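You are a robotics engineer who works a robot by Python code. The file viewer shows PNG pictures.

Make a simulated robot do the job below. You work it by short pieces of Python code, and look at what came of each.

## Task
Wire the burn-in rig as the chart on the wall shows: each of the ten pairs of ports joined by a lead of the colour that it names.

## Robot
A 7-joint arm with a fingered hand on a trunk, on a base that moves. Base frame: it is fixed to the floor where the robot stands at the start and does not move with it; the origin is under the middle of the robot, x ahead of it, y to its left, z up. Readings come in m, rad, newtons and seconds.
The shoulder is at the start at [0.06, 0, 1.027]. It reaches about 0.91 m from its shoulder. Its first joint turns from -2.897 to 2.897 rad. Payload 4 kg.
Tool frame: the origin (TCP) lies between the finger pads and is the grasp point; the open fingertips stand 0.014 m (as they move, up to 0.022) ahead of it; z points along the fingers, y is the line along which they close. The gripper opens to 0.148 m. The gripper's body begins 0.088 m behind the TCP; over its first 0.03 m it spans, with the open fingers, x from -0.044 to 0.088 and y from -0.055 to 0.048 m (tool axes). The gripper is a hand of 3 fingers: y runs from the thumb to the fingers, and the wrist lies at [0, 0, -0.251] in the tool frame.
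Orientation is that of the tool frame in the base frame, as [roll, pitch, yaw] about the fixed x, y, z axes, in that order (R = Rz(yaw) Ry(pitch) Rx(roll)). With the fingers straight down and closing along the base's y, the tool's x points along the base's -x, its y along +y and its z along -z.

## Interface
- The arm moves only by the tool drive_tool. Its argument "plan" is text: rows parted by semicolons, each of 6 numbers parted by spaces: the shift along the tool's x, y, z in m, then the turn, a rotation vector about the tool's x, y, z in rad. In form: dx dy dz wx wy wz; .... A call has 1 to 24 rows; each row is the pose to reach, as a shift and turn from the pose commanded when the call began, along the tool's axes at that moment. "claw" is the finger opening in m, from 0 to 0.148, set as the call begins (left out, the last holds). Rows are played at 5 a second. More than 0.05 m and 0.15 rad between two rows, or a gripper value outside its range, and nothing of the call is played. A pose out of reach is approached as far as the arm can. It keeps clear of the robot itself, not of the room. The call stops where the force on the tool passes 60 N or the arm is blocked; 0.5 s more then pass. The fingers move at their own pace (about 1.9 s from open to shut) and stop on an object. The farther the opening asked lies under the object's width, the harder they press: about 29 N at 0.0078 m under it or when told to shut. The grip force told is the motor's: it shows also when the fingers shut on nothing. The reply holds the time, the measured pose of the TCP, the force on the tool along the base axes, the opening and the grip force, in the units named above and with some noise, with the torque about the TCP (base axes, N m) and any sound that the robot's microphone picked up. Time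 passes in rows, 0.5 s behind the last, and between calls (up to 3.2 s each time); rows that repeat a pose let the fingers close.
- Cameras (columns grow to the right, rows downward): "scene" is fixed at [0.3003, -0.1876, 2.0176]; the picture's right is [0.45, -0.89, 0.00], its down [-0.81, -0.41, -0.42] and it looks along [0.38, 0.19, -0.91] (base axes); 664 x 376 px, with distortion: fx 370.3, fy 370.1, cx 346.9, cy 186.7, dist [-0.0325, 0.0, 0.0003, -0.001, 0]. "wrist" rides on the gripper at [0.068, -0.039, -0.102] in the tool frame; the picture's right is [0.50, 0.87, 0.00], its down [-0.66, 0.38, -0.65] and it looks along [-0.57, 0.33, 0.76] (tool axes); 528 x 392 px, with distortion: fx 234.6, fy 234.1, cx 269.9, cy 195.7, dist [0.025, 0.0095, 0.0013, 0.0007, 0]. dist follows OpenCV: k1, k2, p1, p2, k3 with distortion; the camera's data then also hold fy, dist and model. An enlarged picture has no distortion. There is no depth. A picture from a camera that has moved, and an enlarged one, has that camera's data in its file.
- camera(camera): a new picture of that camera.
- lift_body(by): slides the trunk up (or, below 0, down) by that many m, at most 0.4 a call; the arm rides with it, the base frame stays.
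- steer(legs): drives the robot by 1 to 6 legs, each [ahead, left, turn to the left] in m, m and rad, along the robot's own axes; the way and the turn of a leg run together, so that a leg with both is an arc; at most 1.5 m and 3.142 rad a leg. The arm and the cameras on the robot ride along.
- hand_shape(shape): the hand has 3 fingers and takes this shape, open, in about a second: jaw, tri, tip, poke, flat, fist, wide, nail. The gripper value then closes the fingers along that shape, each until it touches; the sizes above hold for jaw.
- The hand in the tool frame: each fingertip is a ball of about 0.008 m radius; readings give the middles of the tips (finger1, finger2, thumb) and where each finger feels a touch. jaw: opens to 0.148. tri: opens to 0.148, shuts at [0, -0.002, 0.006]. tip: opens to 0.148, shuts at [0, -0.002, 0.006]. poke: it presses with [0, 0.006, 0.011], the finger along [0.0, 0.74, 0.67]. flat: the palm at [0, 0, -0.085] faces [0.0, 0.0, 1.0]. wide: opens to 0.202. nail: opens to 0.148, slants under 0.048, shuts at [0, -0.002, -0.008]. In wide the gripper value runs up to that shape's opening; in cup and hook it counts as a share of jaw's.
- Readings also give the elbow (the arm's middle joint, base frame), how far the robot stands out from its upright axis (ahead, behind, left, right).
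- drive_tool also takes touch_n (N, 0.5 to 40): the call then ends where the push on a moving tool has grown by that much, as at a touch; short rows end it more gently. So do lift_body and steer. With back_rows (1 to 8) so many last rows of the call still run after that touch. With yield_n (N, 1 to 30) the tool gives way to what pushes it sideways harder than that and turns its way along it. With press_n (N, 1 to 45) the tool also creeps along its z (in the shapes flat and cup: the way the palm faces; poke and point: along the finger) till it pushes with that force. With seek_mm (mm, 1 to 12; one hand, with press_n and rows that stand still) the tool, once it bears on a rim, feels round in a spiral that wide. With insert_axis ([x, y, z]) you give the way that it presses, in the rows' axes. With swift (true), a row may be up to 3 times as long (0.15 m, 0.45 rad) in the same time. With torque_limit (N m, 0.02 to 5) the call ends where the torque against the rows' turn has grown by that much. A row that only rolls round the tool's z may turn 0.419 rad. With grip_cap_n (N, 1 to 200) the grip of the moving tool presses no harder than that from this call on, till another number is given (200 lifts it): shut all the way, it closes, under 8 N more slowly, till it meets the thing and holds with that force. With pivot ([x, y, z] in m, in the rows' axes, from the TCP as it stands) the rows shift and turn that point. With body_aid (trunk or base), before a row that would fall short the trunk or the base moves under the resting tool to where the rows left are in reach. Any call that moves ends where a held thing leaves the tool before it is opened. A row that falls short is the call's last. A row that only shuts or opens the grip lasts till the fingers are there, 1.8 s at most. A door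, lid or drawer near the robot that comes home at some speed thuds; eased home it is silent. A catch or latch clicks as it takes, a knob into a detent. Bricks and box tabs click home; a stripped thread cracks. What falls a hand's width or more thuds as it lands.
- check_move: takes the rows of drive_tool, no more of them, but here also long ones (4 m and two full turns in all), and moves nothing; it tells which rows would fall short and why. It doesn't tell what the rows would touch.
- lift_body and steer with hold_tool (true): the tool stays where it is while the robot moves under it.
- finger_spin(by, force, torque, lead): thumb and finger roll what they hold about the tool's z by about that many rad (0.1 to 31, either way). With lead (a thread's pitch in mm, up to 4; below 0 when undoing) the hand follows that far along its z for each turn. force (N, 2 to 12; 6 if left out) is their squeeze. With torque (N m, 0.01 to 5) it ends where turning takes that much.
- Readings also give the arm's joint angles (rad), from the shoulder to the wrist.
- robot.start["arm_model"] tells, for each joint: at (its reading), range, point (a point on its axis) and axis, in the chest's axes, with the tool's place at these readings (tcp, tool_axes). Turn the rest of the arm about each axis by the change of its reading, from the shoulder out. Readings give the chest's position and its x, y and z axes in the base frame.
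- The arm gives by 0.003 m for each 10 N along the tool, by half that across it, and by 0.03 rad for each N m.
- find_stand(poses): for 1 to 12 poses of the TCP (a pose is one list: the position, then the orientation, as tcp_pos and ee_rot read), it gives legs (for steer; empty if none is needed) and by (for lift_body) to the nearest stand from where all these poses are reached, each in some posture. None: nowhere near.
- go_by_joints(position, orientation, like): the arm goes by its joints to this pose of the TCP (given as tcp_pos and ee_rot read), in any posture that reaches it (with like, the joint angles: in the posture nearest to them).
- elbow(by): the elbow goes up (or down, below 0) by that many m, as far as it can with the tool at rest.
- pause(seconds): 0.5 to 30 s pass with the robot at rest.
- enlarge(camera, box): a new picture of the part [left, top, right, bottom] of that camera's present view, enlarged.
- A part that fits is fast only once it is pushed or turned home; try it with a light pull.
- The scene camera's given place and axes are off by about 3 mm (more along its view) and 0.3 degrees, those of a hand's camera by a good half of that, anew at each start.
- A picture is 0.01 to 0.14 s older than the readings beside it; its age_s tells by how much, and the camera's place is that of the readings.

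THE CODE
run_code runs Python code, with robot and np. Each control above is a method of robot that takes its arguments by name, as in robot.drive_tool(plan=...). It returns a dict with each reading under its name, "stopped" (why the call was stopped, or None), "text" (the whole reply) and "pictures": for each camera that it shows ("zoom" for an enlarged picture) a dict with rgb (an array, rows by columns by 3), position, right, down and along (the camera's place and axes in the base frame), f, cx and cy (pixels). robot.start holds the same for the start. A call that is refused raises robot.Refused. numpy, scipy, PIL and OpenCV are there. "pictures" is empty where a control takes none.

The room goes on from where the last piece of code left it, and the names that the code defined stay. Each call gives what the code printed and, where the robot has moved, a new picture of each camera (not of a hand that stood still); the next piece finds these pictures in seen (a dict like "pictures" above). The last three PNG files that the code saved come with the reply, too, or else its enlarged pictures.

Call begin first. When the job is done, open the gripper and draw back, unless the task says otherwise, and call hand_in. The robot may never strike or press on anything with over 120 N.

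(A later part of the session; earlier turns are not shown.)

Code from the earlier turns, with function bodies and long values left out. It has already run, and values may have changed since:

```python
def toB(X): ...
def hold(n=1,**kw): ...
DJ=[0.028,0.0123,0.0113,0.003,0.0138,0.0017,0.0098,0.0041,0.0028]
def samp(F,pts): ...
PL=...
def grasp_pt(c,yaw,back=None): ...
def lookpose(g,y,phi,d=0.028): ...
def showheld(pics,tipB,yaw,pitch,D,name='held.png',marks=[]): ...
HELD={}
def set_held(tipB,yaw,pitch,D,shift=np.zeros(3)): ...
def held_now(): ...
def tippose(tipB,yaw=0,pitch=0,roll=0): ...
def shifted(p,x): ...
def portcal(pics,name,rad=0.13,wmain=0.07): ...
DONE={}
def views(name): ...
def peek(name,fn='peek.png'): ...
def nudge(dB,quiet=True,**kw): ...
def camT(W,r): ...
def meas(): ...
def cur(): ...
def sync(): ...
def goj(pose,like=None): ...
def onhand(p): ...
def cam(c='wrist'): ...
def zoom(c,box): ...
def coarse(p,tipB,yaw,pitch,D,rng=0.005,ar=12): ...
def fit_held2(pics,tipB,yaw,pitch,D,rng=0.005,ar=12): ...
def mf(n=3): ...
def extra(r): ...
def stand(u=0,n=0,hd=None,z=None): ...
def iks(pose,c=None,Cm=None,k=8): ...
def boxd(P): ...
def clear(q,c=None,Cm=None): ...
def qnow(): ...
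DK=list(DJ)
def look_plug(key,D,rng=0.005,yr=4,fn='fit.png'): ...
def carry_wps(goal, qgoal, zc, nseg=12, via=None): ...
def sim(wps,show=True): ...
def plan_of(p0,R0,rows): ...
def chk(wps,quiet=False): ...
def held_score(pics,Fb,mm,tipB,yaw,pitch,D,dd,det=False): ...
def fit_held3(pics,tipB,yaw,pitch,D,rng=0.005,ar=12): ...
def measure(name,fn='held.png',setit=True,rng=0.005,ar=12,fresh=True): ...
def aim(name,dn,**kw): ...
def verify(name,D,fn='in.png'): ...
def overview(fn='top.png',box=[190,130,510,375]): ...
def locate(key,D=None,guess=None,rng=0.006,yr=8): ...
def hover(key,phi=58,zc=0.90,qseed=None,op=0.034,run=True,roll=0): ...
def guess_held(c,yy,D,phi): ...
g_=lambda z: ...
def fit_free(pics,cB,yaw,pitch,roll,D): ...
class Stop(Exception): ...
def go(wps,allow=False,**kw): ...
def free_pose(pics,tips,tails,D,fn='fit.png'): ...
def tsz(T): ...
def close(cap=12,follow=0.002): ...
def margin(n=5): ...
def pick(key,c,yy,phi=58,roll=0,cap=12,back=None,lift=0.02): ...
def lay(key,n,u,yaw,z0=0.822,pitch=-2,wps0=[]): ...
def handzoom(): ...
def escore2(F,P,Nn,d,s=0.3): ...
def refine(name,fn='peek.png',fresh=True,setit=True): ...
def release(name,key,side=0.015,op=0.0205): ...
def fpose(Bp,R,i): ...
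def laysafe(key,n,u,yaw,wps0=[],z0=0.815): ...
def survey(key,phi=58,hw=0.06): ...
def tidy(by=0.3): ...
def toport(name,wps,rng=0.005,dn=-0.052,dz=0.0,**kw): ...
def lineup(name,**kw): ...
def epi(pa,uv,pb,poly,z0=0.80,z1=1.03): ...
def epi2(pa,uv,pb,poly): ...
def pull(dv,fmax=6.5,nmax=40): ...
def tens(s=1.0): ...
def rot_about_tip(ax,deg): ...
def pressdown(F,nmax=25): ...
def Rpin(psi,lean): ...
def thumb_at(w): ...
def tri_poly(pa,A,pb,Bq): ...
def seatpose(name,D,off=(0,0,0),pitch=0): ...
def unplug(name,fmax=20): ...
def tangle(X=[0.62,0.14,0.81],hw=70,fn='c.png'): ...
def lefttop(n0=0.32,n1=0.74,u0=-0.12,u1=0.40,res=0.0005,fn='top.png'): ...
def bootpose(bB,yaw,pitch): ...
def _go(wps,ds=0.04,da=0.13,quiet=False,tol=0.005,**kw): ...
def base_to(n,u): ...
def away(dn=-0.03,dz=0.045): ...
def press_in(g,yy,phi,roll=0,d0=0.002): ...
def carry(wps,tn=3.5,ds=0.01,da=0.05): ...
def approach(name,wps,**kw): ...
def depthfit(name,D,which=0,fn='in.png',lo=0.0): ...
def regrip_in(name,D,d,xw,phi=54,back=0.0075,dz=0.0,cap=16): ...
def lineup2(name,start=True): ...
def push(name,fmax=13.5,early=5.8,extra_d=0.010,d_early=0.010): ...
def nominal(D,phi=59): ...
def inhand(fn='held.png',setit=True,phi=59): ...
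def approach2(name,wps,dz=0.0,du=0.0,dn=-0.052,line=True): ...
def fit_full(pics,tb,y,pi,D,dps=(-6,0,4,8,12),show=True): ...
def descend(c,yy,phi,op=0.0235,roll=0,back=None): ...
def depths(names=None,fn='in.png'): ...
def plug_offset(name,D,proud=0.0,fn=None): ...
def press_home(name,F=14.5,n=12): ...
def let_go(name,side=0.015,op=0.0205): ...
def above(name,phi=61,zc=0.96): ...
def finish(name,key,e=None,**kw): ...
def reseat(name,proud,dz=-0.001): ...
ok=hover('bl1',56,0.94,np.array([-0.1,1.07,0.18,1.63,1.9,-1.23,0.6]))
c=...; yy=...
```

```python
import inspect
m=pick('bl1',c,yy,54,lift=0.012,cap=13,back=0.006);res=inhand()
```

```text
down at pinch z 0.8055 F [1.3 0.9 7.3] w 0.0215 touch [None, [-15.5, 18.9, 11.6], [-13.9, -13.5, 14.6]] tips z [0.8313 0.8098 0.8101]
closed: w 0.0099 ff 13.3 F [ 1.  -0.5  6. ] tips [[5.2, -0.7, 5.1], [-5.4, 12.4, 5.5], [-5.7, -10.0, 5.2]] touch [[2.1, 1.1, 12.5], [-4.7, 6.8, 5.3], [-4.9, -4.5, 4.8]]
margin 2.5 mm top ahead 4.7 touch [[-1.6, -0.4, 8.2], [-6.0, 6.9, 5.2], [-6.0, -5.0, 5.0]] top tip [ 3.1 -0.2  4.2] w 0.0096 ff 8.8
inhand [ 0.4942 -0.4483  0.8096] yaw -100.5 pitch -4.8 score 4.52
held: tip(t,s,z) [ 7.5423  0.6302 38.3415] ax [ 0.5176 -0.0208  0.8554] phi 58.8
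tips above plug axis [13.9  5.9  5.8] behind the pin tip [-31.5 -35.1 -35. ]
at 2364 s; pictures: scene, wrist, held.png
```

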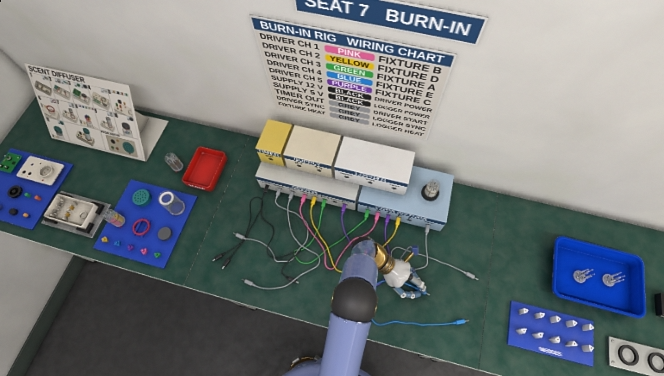

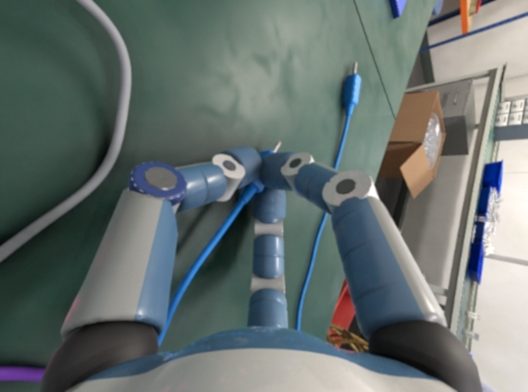

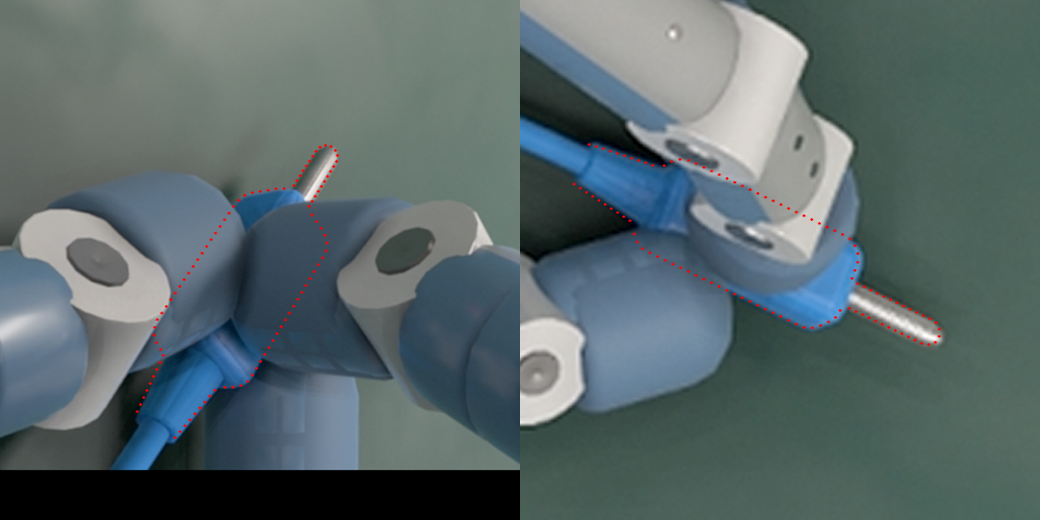

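```python
wps=[tippose([0.50,-0.445,0.85],-100,-3),tippose([0.54,-0.42,0.875],-70,0),tippose([0.60,-0.37,0.875],-35,0),tippose([0.645,-0.342,0.85],-8,0)]
e=approach2('E',wps)
```

```text
every row is in reach
t=2373 B [ 0.6089 -0.3342  0.8638] F [-0.   0.8 -0.6] w 0.0102 ff 9.5 stop: None
elbow [ 0.314 -0.278  1.308] [-0.05  0.83 -0.03  2.17 -0.04 -0.88  1.08] None ['out of reach, approached as far as the arm can: row 1'] tcp-cmd [-0.2  1.3  0.5]
every row is in reach
t=2375 B [ 0.6272 -0.3328  0.8484] F [-0.9 -0.  -0.5] w 0.0102 ff 9.0 stop: None
margin 1.8 mm top ahead 3.5 touch [[-2.2, 0.3, 6.6], [-5.2, 6.8, 4.5], [-5.9, -4.7, 4.7]] top tip [ 3.1 -0.2  4.2] w 0.0102 ff 9.1
wrist shift [ 0.47  1.07 -0.02] ['E'] scene shift [ 0.18 -0.3   0.09] ['E']
fit2 [-0.9 -0.5 -1.8] yaw -2.4 pitch -6.1 [0.57 0.55 0.7  0.2 ]
start -8: 4.31 [-0.3 -0.1 -0.2] yaw -2.9 pitch -6.7 [0.85 0.7  1.19 0.61 0.91 0.07]
start -4: 4.30 [0.  0.2 0.3] yaw -1.5 pitch -4.6 [0.85 0.7  1.19 0.58 0.92 0.07]
start +0: 4.23 [-0.   0.4  0.4] yaw 0.4 pitch -1.3 [0.83 0.7  1.2  0.58 0.89 0.03]
start +4: 3.73 [-0.   0.1  0.8] yaw -1.0 pitch 3.8 [0.8  0.54 1.16 0.29 0.87 0.07]
held: tip(t,s,z) [ 5.2087  1.2554 38.2977] ax [0.414  0.0294 0.9098] phi 65.5
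wrist shift [1.02 0.94 0.7 ] ['E'] scene shift [ 0.19 -0.33  0.1 ] ['E']
start -4: 3.56 [-0.7  0.4 -0.1] yaw -0.1 pitch -1.3 [0.55 0.69 1.09 0.59 0.6  0.04]
start +0: 3.65 [-0.6  0.5 -0.1] yaw 1.2 pitch 0.4 [0.55 0.7  1.19 0.54 0.61 0.06]
start +4: 3.73 [-0.7  0.7  0.5] yaw 2.3 pitch 3.1 [0.56 0.7  1.2  0.57 0.64 0.07]
held: tip(t,s,z) [ 5.3609  0.5084 37.4525] ax [ 0.4621 -0.0104  0.8867] phi 62.5
tip-port [-5.18  0.6   1.21] yaw 2.3 pitch 3.1
wrist shift [1.3  1.56 0.63] ['E'] scene shift [ 0.18 -0.34  0.1 ] ['E']
tip-port [-4.9  0.8  0.3] yaw 2.3 pitch 3.1
wrist shift [1.11 1.98 0.08] ['E'] scene shift [ 0.18 -0.34  0.1 ] ['E']
tip-port [-5.09  0.66 -0.47] yaw 2.3 pitch 3.1
wrist shift [ 0.6   1.62 -0.34] ['E'] scene shift [ 0.19 -0.33  0.1 ] ['E']
tip-port [-5.6  -0.17 -0.56] yaw 2.3 pitch 3.1
wrist shift [1.11 1.93 0.11] ['E'] scene shift [ 0.18 -0.33  0.1 ] ['E']
tip-port [-5.1   0.26  0.28] yaw 2.3 pitch 3.1
at 2386 s; pictures: scene, wrist, held.png, peek.png
```

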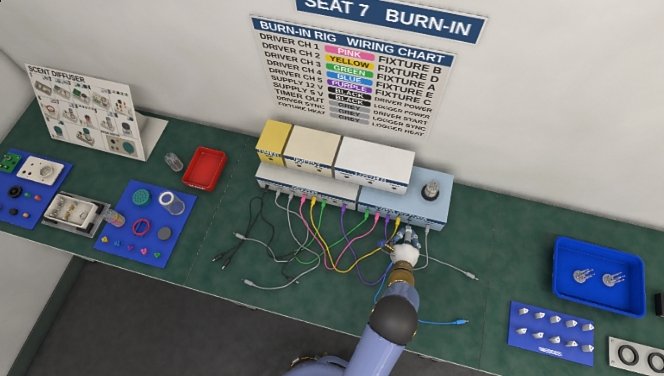

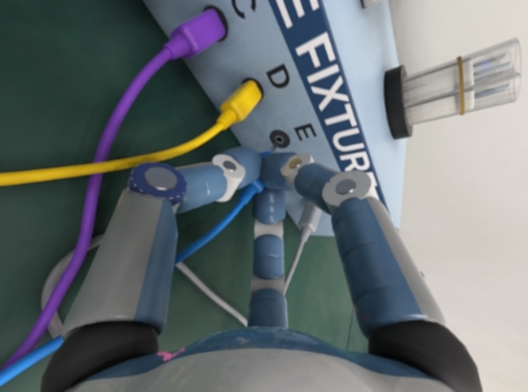

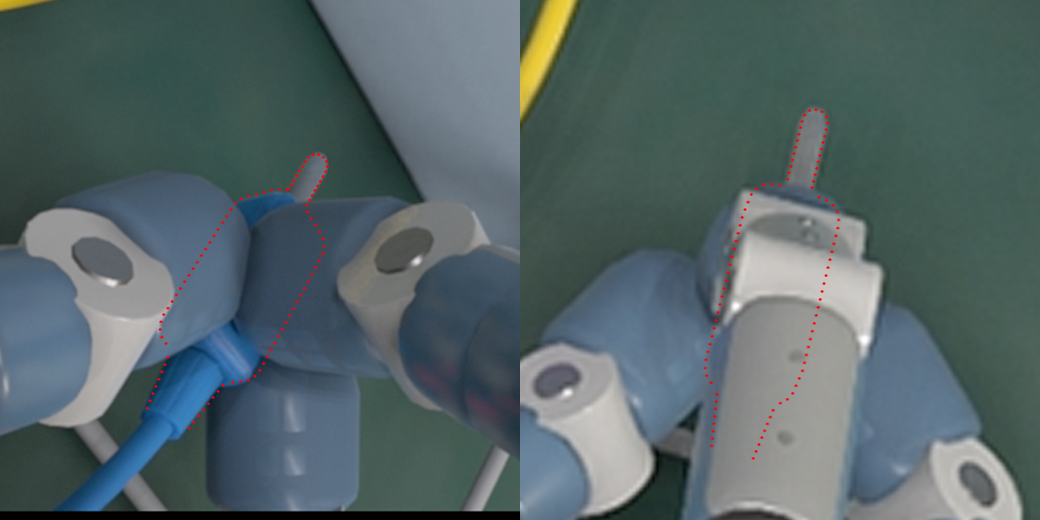

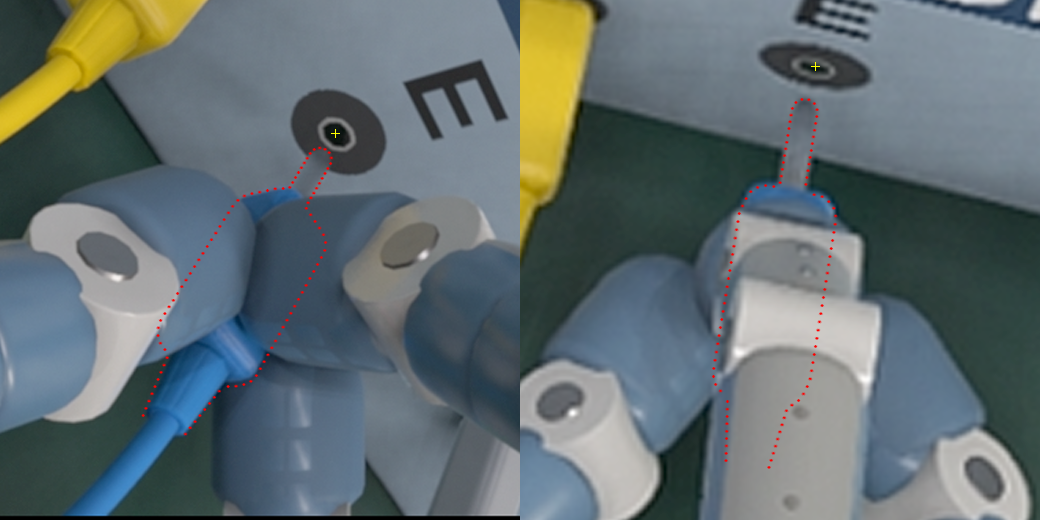

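```python
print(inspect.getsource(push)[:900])
tb,y,pi=held_now()
r=go(tippose(tb,y-1.5,pi-2),ds=0.003,da=0.02,quiet=True)
e=lineup2('E',start=False)
```

```text
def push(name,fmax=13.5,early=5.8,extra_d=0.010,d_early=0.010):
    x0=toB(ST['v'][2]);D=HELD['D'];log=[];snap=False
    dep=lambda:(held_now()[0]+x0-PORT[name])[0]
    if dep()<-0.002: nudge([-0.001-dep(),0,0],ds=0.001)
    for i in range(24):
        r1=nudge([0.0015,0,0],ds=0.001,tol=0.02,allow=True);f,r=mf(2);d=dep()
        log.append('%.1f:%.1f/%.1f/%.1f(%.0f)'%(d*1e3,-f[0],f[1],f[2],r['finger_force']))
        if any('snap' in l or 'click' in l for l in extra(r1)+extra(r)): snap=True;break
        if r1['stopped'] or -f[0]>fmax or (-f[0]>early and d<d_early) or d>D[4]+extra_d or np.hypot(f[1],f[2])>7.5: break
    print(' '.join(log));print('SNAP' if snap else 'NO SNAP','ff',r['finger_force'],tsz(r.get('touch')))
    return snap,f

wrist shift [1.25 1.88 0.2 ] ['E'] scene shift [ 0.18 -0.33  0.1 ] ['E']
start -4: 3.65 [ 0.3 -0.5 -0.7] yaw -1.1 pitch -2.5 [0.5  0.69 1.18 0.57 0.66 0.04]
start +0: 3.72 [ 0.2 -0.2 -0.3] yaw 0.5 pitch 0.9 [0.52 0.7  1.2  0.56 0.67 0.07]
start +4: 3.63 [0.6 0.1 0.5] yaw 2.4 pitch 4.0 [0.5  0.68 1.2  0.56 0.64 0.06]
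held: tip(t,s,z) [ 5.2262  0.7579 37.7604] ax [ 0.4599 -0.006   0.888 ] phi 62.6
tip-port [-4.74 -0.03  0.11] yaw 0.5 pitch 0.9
at 2387 s; pictures: scene, wrist, peek.png
```

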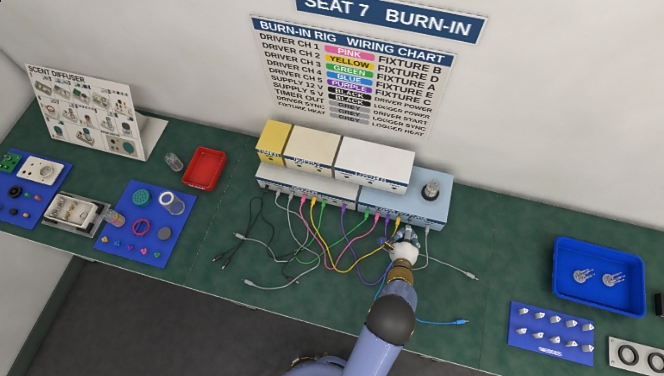

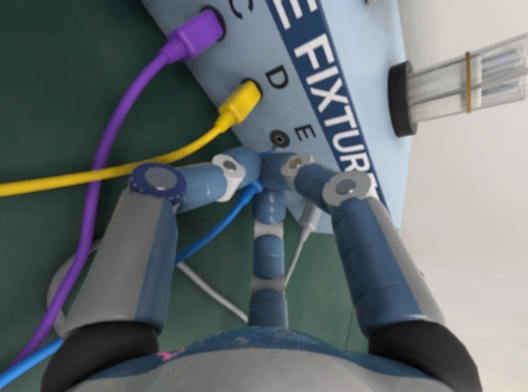

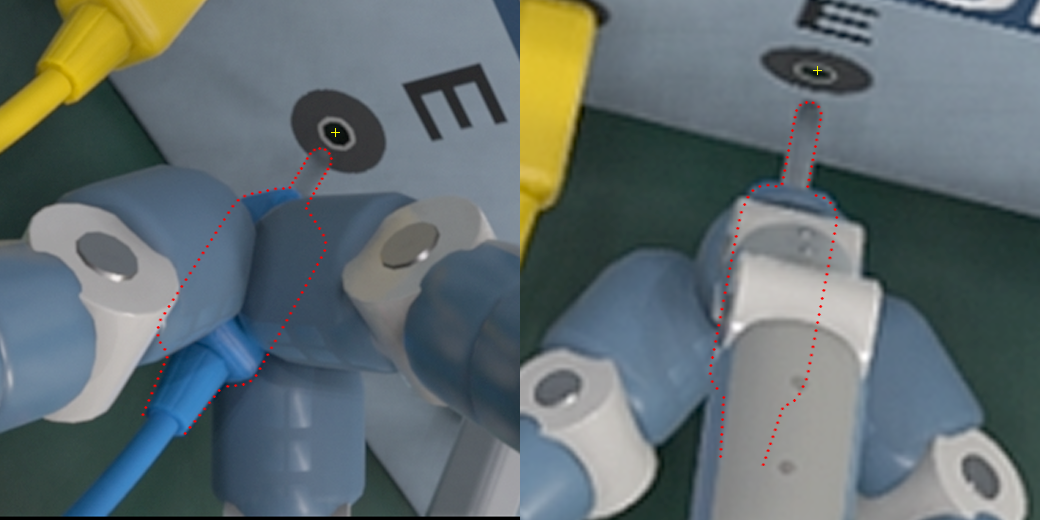

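```python
hold(1,grip_cap_n=15);ok=finish('E','bl1',e)
```

```text
>> ['heard: snap']
0.5:0.0/-0.0/0.1(10) 2.0:0.6/0.1/0.1(11) 3.5:1.4/0.1/0.1(11) 5.0:2.7/0.2/0.8(15) 6.5:4.0/-0.0/0.9(15) 8.0:3.0/-0.2/0.3(15) 9.5:3.6/-0.3/0.1(14) 11.0:5.4/0.2/0.6(15) 12.5:6.9/0.4/0.9(15) 14.0:8.9/0.2/0.8(15) 15.5:9.5/0.1/1.0(15) 17.0:11.9/0.5/1.4(15) 18.5:9.1/-0.2/0.8(15)
SNAP ff 14.6 [[-3.3, -0.7, 6.0], [-6.0, 7.0, 4.2], [-4.5, -4.9, 4.4]]
10.1/0.2/2.0 12.1/0.1/1.0 12.4/0.3/1.4 14.6/-0.0/1.5 [[-3.0, -0.7, 7.6], [-6.1, 7.1, 4.0], [-5.3, -5.7, 4.3]]
open [ 0.3 -0.6  0.5] 0.0204 None
at 2424 s; pictures: scene, wrist, in.png
```

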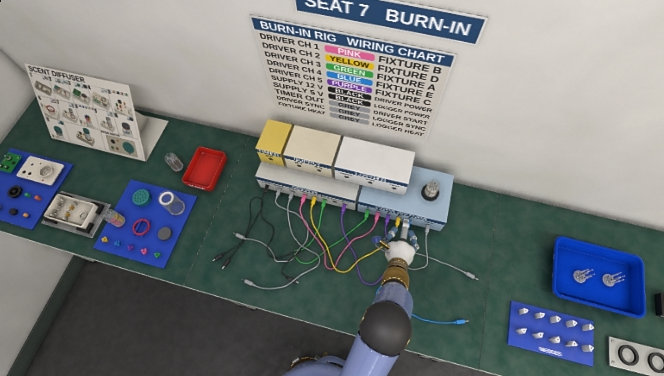

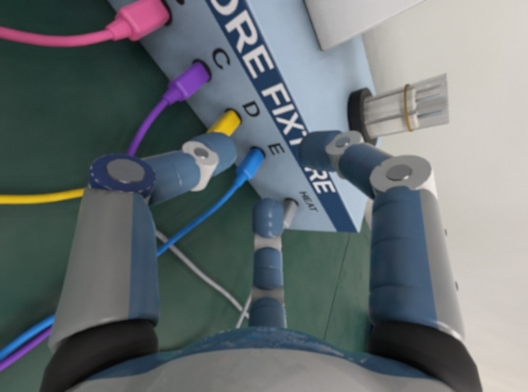

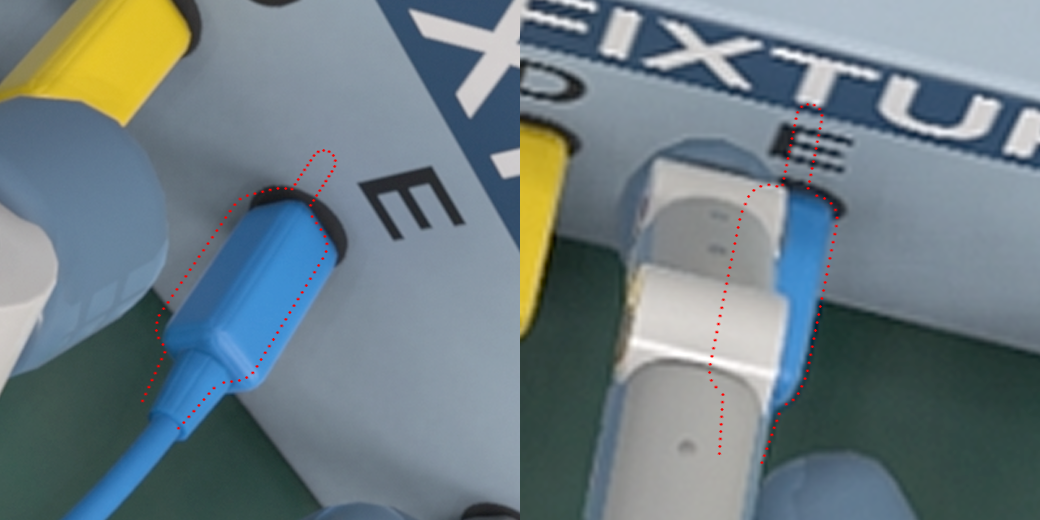

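```python
away();r=nudge([-0.02,0.0,0.05],ds=0.02)
z,c,yy,sc=locate('bl2',rng=0.02,yr=20)
overview()
```

```text
scene bl2 [ 0.4375 -0.5548  0.8062] -69.4 0.9
at 2428 s; pictures: scene, wrist, top.png
```

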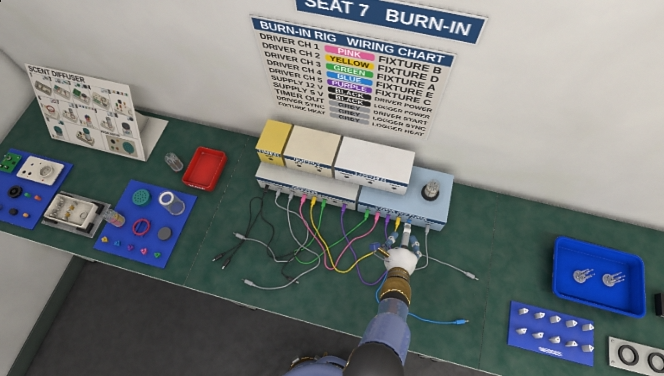

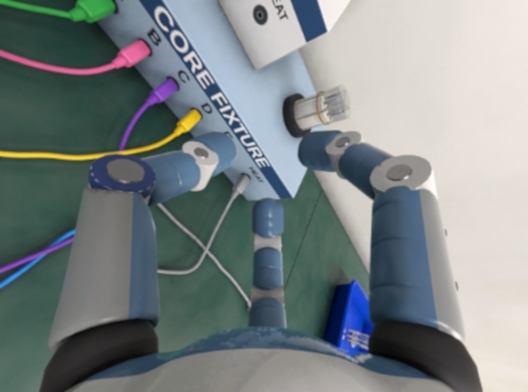

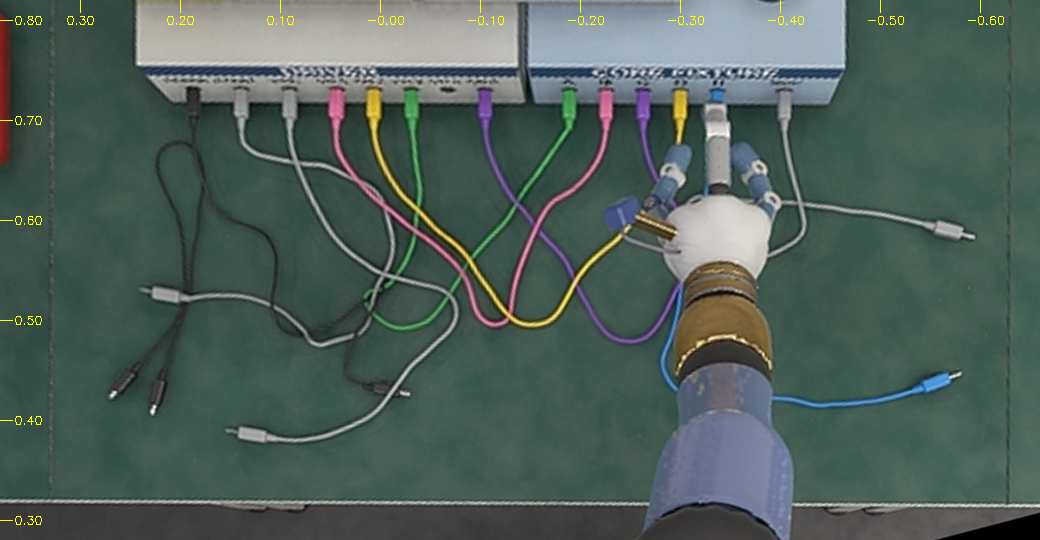

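```python
ok=hover('bl2',56,0.93)
if ok:
    tidy();hold(2);c,yy,sc=look_plug('bl2',DJ);overview()
```

```text
q goal [ 0.1   0.73 -0.06  2.26  0.94 -0.85  0.92] 1.5426955136535049e-07 {'wrist': 0.099, 'fore': 0.099, 'palm': 0.031, 'cam': 0.088}
every row is in reach
least clearance 0.051
t=2433 B [ 0.4455 -0.5373  0.8407] F [ 0.1 -0.2  0.5] w 0.0345 ff 0.1 stop: None
[-0.06  0.87 -0.18  2.2   0.94 -0.82  1.06]
elbow [ 0.322 -0.283  1.298] [-0.06  0.87 -0.18  2.2   0.93 -0.82  1.06] None ['out of reach, approached as far as the arm can: row 1'] tcp-cmd [-1.1  2.1  0.1]
plug bl2 [ 0.4387 -0.5543  0.8062] -71.6 score 0.81 vs map [1.2 0.5] -2.2
at 2435 s; pictures: scene, wrist, fit.png, top.png
```

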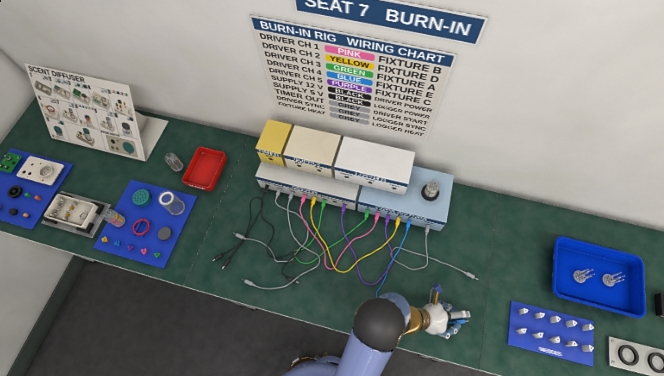

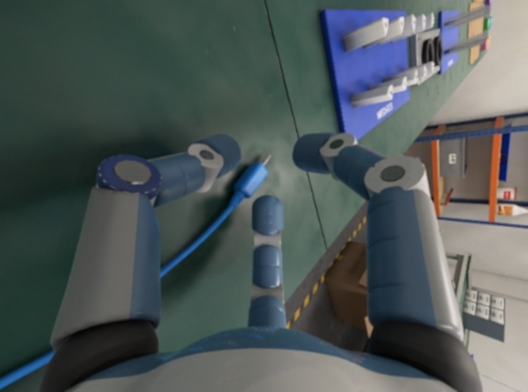

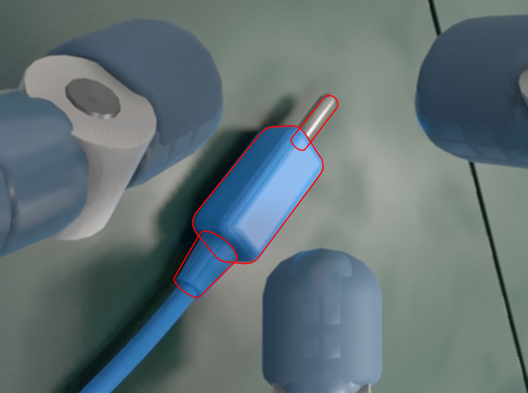

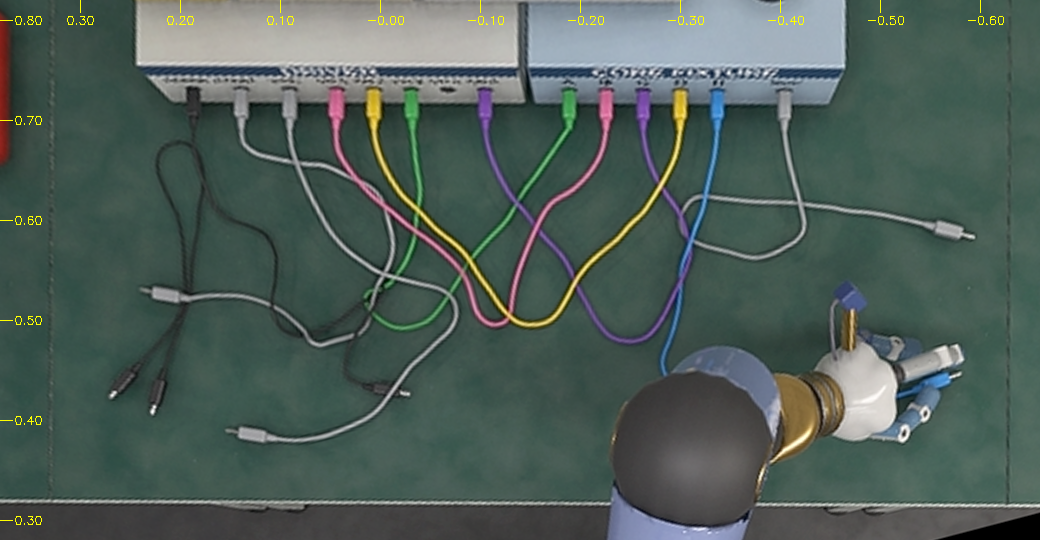

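```python
m=pick('bl2',c,yy,56,lift=0.012,cap=13,back=0.006);res=inhand();z=tangle([0.56,-0.30,0.805],50)
```

```text
down at pinch z 0.8045 F [ 1.2 -0.   6.3] w 0.0165 touch [None, [-9.2, 11.7, 7.8], [-11.9, -10.8, 13.4]] tips z [0.8281 0.8103 0.8103]
closed: w 0.0145 ff 13.2 F [1.1 0.3 5.4] tips [[3.0, 0.1, 0.4], [-4.9, 11.5, 4.7], [-6.1, -11.1, 4.3]] touch [[1.1, 0.7, 9.1], [-5.4, 7.3, 5.1], [-7.1, -6.7, 4.4]]
touch [None, [-5.5, 6.3, 5.8], [-8.3, -7.1, 3.9]] w 0.015
inhand [ 0.4451 -0.5842  0.8118] yaw -76.9 pitch -1.3 score 4.19
held: tip(t,s,z) [ 9.5192  3.3864 37.7108] ax [0.5386 0.0926 0.8375] phi 57.3
tips above plug axis [16.6  4.7  3.3] behind the pin tip [-32.2 -35.1 -38.6]
at 2454 s; pictures: scene, wrist, held.png, c.png
```

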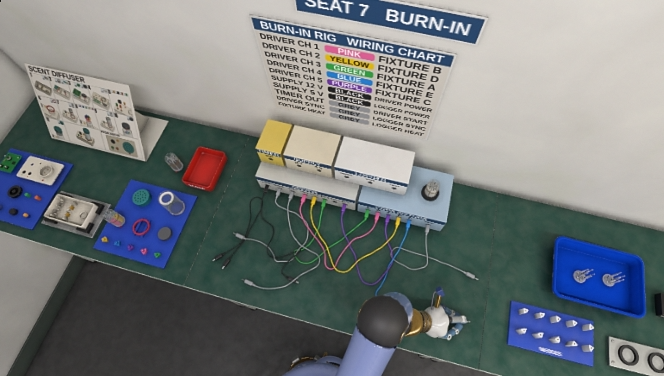

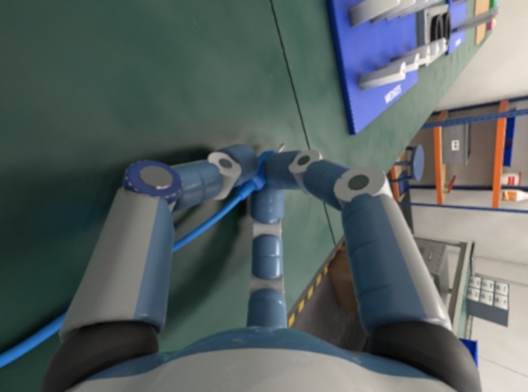

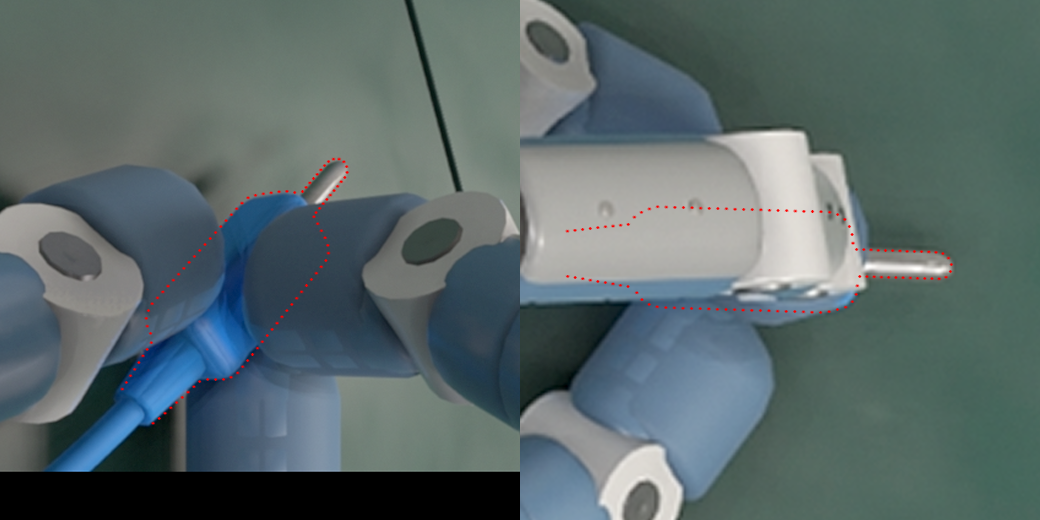

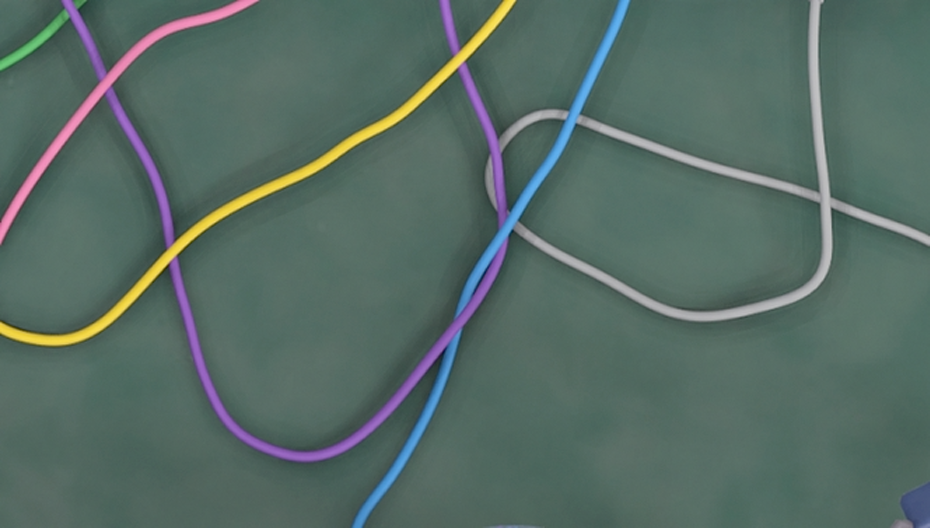

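```python
r=nudge([0,0,-0.0085],ds=0.003,touch_n=3,allow=True);f,r=mf(2);print(r['stopped'],np.round(f,1),np.round(held_now()[0],4))
r=hold(3,claw=0.024);HELD.clear();r=nudge([0,0,0.02],ds=0.004,allow=True);r=hold(2,claw=0.034)
PL['bl2']=(0.439,-0.5545,-74);g=grasp_pt([0.439,-0.5545,0.8095],-74);r=go(lookpose(g,-74,56),ds=0.01);hold(2);c,yy,sc=look_plug('bl2',DJ,0.006,8)
```

```text
None [0.3 0.3 1.1] [ 0.4451 -0.5842  0.8033]
t=2460 B [ 0.449  -0.5375  0.841 ] F [ 0.6 -0.6 -0.3] w 0.0345 ff 0.0 stop: None
plug bl2 [ 0.4391 -0.5552  0.8062] -77.8 score 0.87 vs map [ 0.1 -0.7] -3.8
at 2461 s; pictures: scene, wrist, fit.png
```

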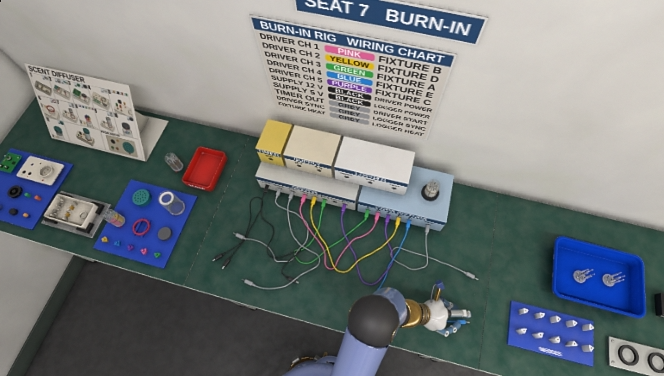

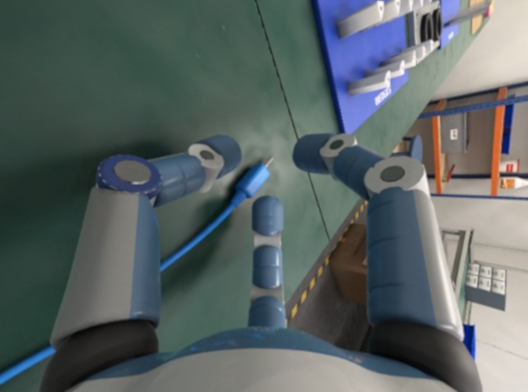

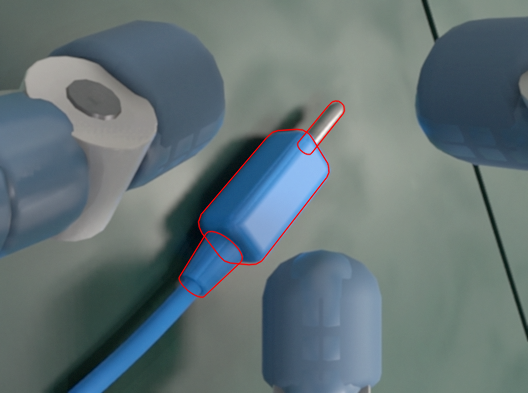

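```python
m=pick('bl2',c,yy,56,lift=0.012,cap=13,back=0.006);res=inhand()
```

```text
down at pinch z 0.8055 F [0.3 0.6 7. ] w 0.0191 touch [None, [-16.3, 18.4, 11.1], [-14.0, -14.5, 14.9]] tips z [0.8313 0.8088 0.8093]
closed: w 0.0102 ff 12.7 F [1.1 0.1 4.7] tips [[4.1, -0.3, 4.9], [-4.7, 11.8, 4.8], [-5.5, -10.9, 4.3]] touch [[3.0, 1.0, 12.5], [-4.1, 6.4, 4.2], [-6.8, -5.4, 4.9]]
margin 3.7 mm top ahead 3.3 touch [[-1.3, 0.1, 6.9], [-5.6, 6.7, 6.3], [-6.6, -5.2, 4.9]] top tip [4.6 0.4 4.2] w 0.0089 ff 9.2
inhand [ 0.4448 -0.5855  0.8104] yaw -76.1 pitch -2.1 score 4.35
held: tip(t,s,z) [ 7.7127  0.8016 39.3774] ax [ 0.5287 -0.0287  0.8483] phi 58.1
tips above plug axis [16.   6.2  7.3] behind the pin tip [-31.5 -35.6 -36.4]
at 2480 s; pictures: scene, wrist, held.png
```

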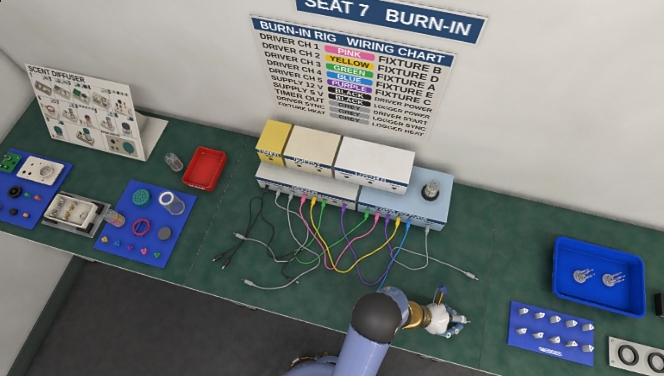

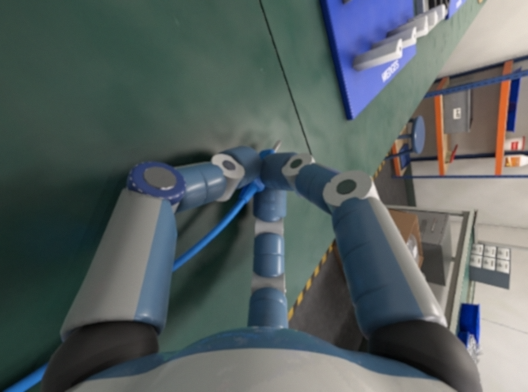

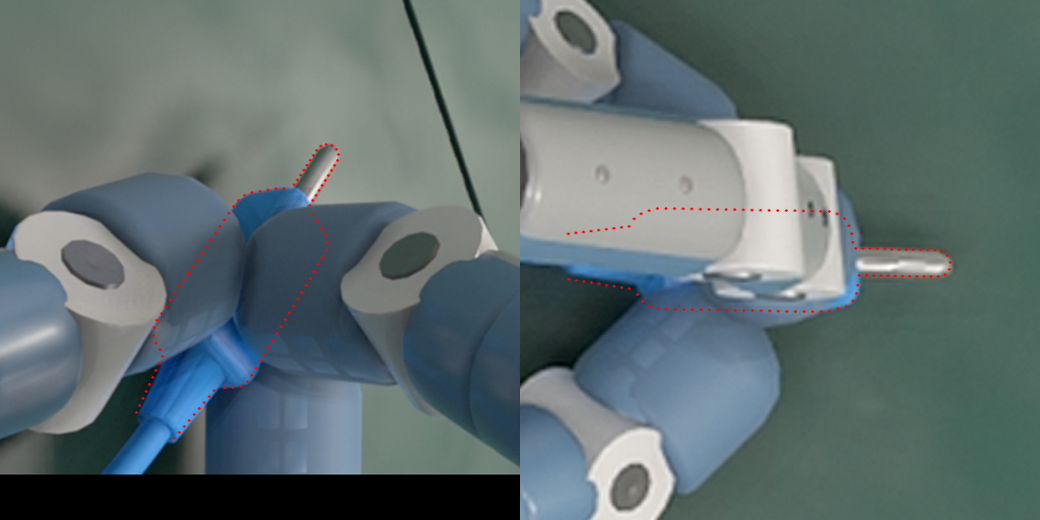

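```python
wps=[tippose([0.46,-0.57,0.86],-74,-2),tippose([0.51,-0.50,0.93],-55,0),tippose([0.57,-0.40,0.98],-30,0),tippose([0.61,-0.28,0.99],-8,0),tippose([0.62,-0.18,0.97],0,0)]
r=carry(wps,tn=3,ds=0.012);m=margin(2);overview()
```

```text
every row is in reach
t=2500 B [ 0.5815 -0.176   0.9844] F [ 0.3 -0.3 -0.6] w 0.0089 ff 8.8 stop: None
margin 1.3 mm top ahead 3.5 touch [[-2.6, 0.5, 7.1], [-5.7, 6.9, 5.0], [-5.4, -6.2, 4.6]] top tip [ 4.1 -0.4  5.2] w 0.0089 ff 9.0
at 2501 s; pictures: scene, wrist, top.png
```

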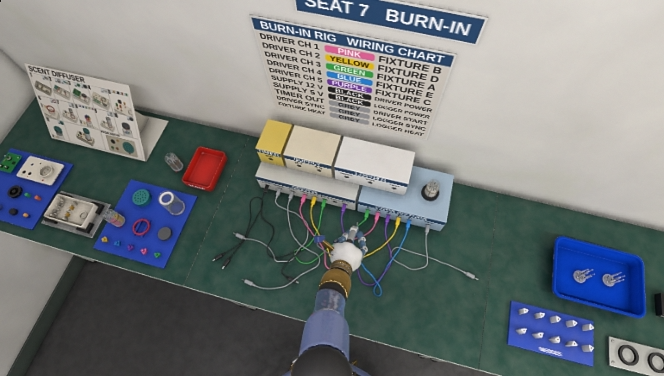

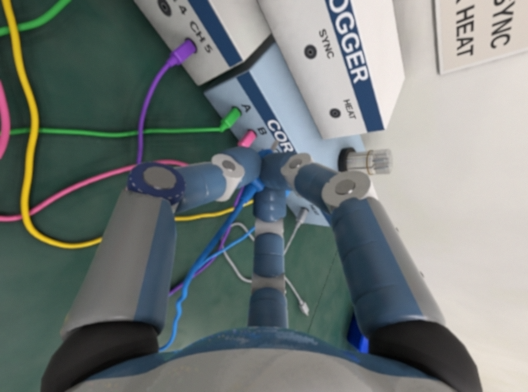

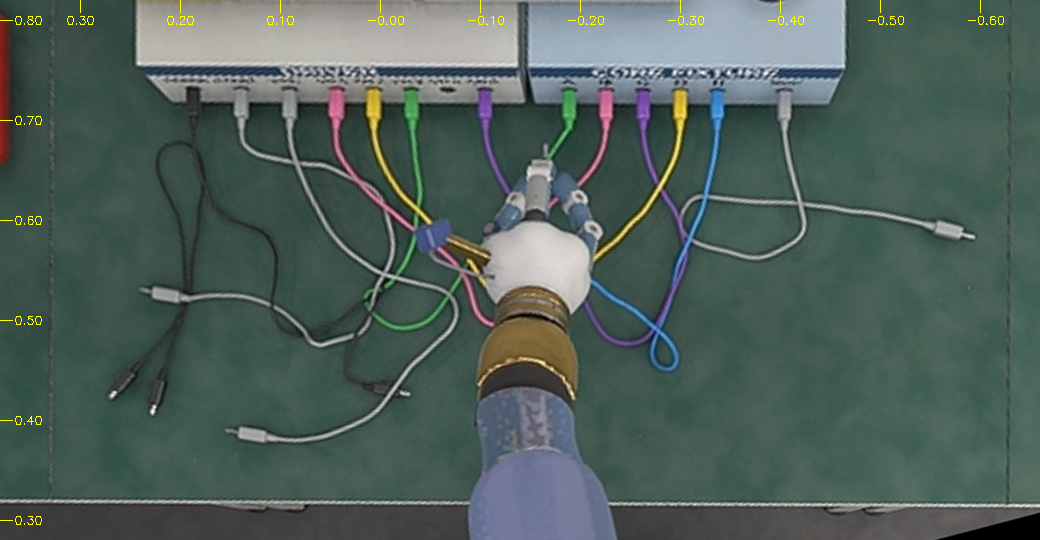

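```python
wps=[tippose([0.635,-0.11,0.93],0,0),tippose([0.65,-0.078,0.87],0,0)]
e=approach2('CH4',wps);overview()
```

```text
every row is in reach
t=2508 B [ 0.6101 -0.0752  0.8846] F [-0.2 -0.7 -0.5] w 0.0089 ff 9.8 stop: None
elbow [ 0.293 -0.143  1.316] [-0.55  0.79  0.12  2.07  0.61 -0.81  0.77] None ['out of reach, approached as far as the arm can: row 1'] tcp-cmd [-2.5  0.7  0.4]
every row is in reach
t=2510 B [ 0.6262 -0.0686  0.8485] F [ 0.7  0.1 -0.7] w 0.0089 ff 9.0 stop: None
margin 2.0 mm top ahead 3.2 touch [[-2.2, -0.3, 6.9], [-5.7, 6.4, 5.1], [-5.4, -6.3, 5.4]] top tip [ 4.1 -0.4  5.2] w 0.0089 ff 9.1
wrist shift [-2.05  2.4   0.09] ['CH4', 'LPOWER'] scene shift [-0.18  0.57  0.01] ['CH4']
fit2 [-0.9  1.7 -1.2] yaw 1.1 pitch -4.6 [0.69 0.58 0.59 0.54]
start -8: 4.43 [-0.1 -0.1 -0.1] yaw 0.5 pitch -4.6 [0.94 0.7  1.19 0.61 0.85 0.15]
start -4: 4.43 [ 0.1 -0.  -0.1] yaw 1.0 pitch -4.0 [0.94 0.7  1.18 0.61 0.85 0.15]
start +0: 4.42 [0.2 0.1 0.2] yaw 1.7 pitch -2.9 [0.94 0.69 1.19 0.6  0.84 0.15]
start +4: 4.43 [-0.   0.1  0. ] yaw 1.0 pitch -4.1 [0.95 0.7  1.18 0.61 0.85 0.15]
held: tip(t,s,z) [ 6.1808 -0.8236 39.266 ] ax [ 0.4684 -0.0456  0.8823] phi 62.0
wrist shift [-1.68  3.05  0.32] ['CH4', 'LPOWER'] scene shift [-0.09  0.56 -0.15] ['CH4', 'LPOWER']
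start -4: 3.71 [-0.3 -0.2 -0.2] yaw -0.7 pitch -1.3 [0.44 0.69 1.19 0.61 0.64 0.13]
start +0: 3.75 [-0.3 -0.  -0. ] yaw 0.7 pitch 0.4 [0.48 0.7  1.2  0.58 0.65 0.15]
start +4: 3.68 [-0.1  0.3  0.5] yaw 2.2 pitch 2.9 [0.49 0.7  1.2  0.55 0.63 0.11]
held: tip(t,s,z) [ 5.9896 -0.7882 38.9958] ax [ 0.4741 -0.0579  0.8786] phi 61.6
tip-port [-4.96  0.63  0.18] yaw 0.7 pitch 0.4
wrist shift [-1.17  2.71  0.92] ['CH4', 'LPOWER'] scene shift [-0.09  0.56 -0.15] ['CH4', 'LPOWER']
tip-port [-4.46 -0.15  0.66] yaw 0.7 pitch 0.4
wrist shift [-1.8   2.57  0.79] ['CH4', 'LPOWER'] scene shift [-0.09  0.56 -0.14] ['CH4', 'LPOWER']
tip-port [-5.09 -0.18  0.07] yaw 0.7 pitch 0.4
at 2517 s; pictures: scene, wrist, held.png, peek.png, top.png
```

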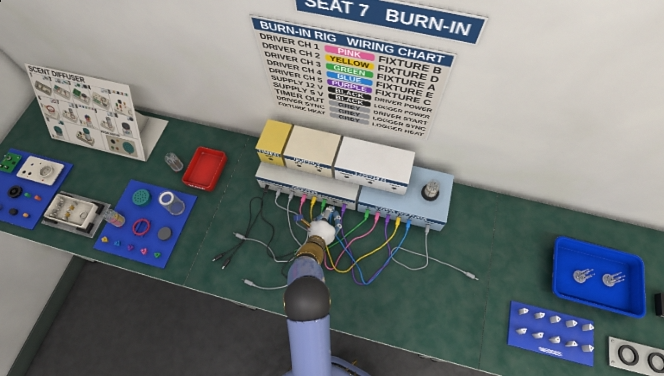

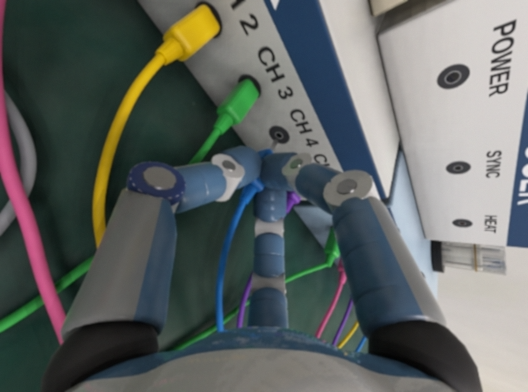

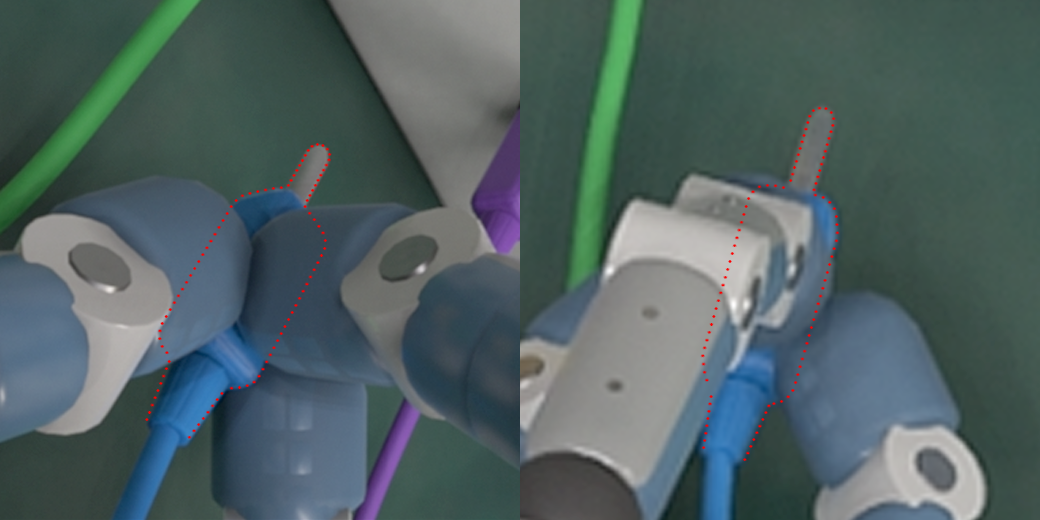

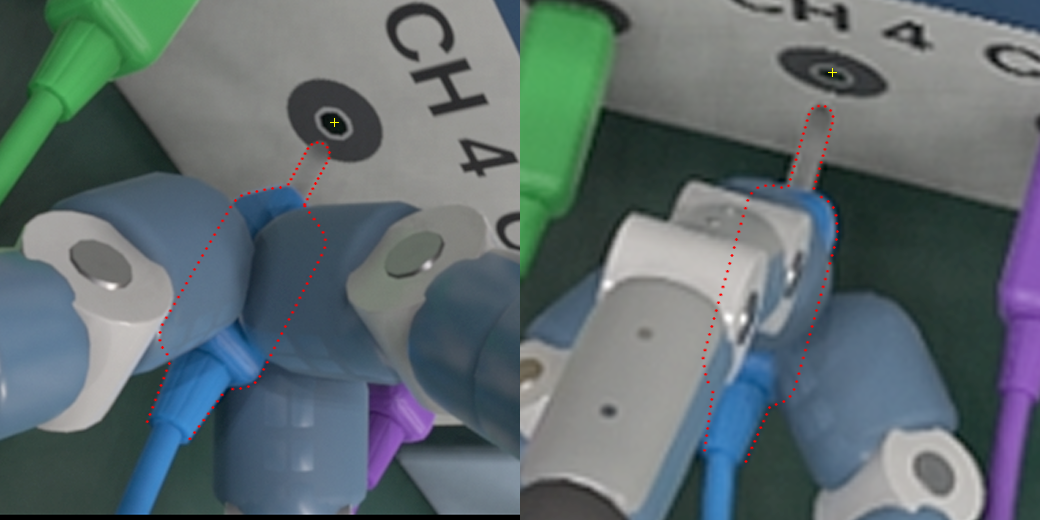

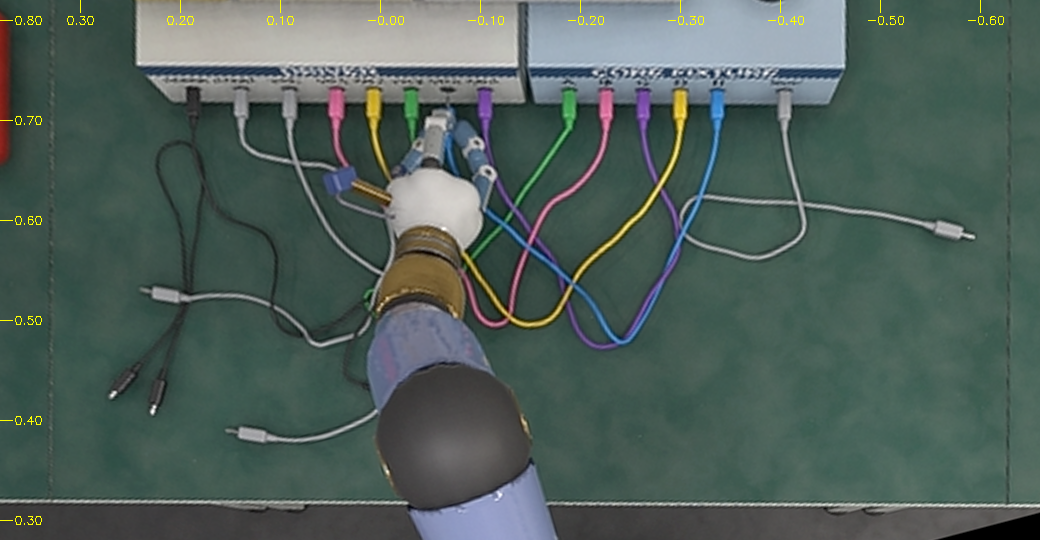

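```python
hold(1,grip_cap_n=15);ok=finish('CH4','bl2',e)
```

```text
>> ['heard: snap']
0.5:0.6/-0.3/0.0(10) 2.0:0.5/-0.7/0.5(10) 3.5:1.7/-0.7/0.2(10) 5.0:3.0/-0.0/1.0(15) 6.5:4.2/-1.3/1.7(15) 8.0:4.6/-1.1/1.0(15) 9.5:4.3/-1.1/0.8(15) 11.0:5.5/-1.2/1.0(15) 12.5:7.9/-0.9/1.2(15) 14.0:8.9/-1.4/1.6(15) 15.5:11.3/-1.1/2.0(16) 17.0:12.2/-1.3/1.3(15) 18.5:9.2/-1.2/1.2(15)
SNAP ff 14.6 [[-1.9, 0.4, 6.6], [-5.5, 6.6, 4.4], [-5.9, -6.0, 4.7]]
9.6/-0.6/0.3 12.8/-1.2/1.3 13.4/-1.1/-0.0 15.3/-1.9/-0.1 [[-3.1, 0.1, 7.0], [-5.4, 6.6, 4.9], [-5.4, -5.3, 3.8]]
open [0.2 2.4 1.4] 0.0177 [None, [-16.5, 37.4, -6.0], [-6.8, -5.3, 3.8]]
at 2545 s; pictures: scene, wrist, in.png
```

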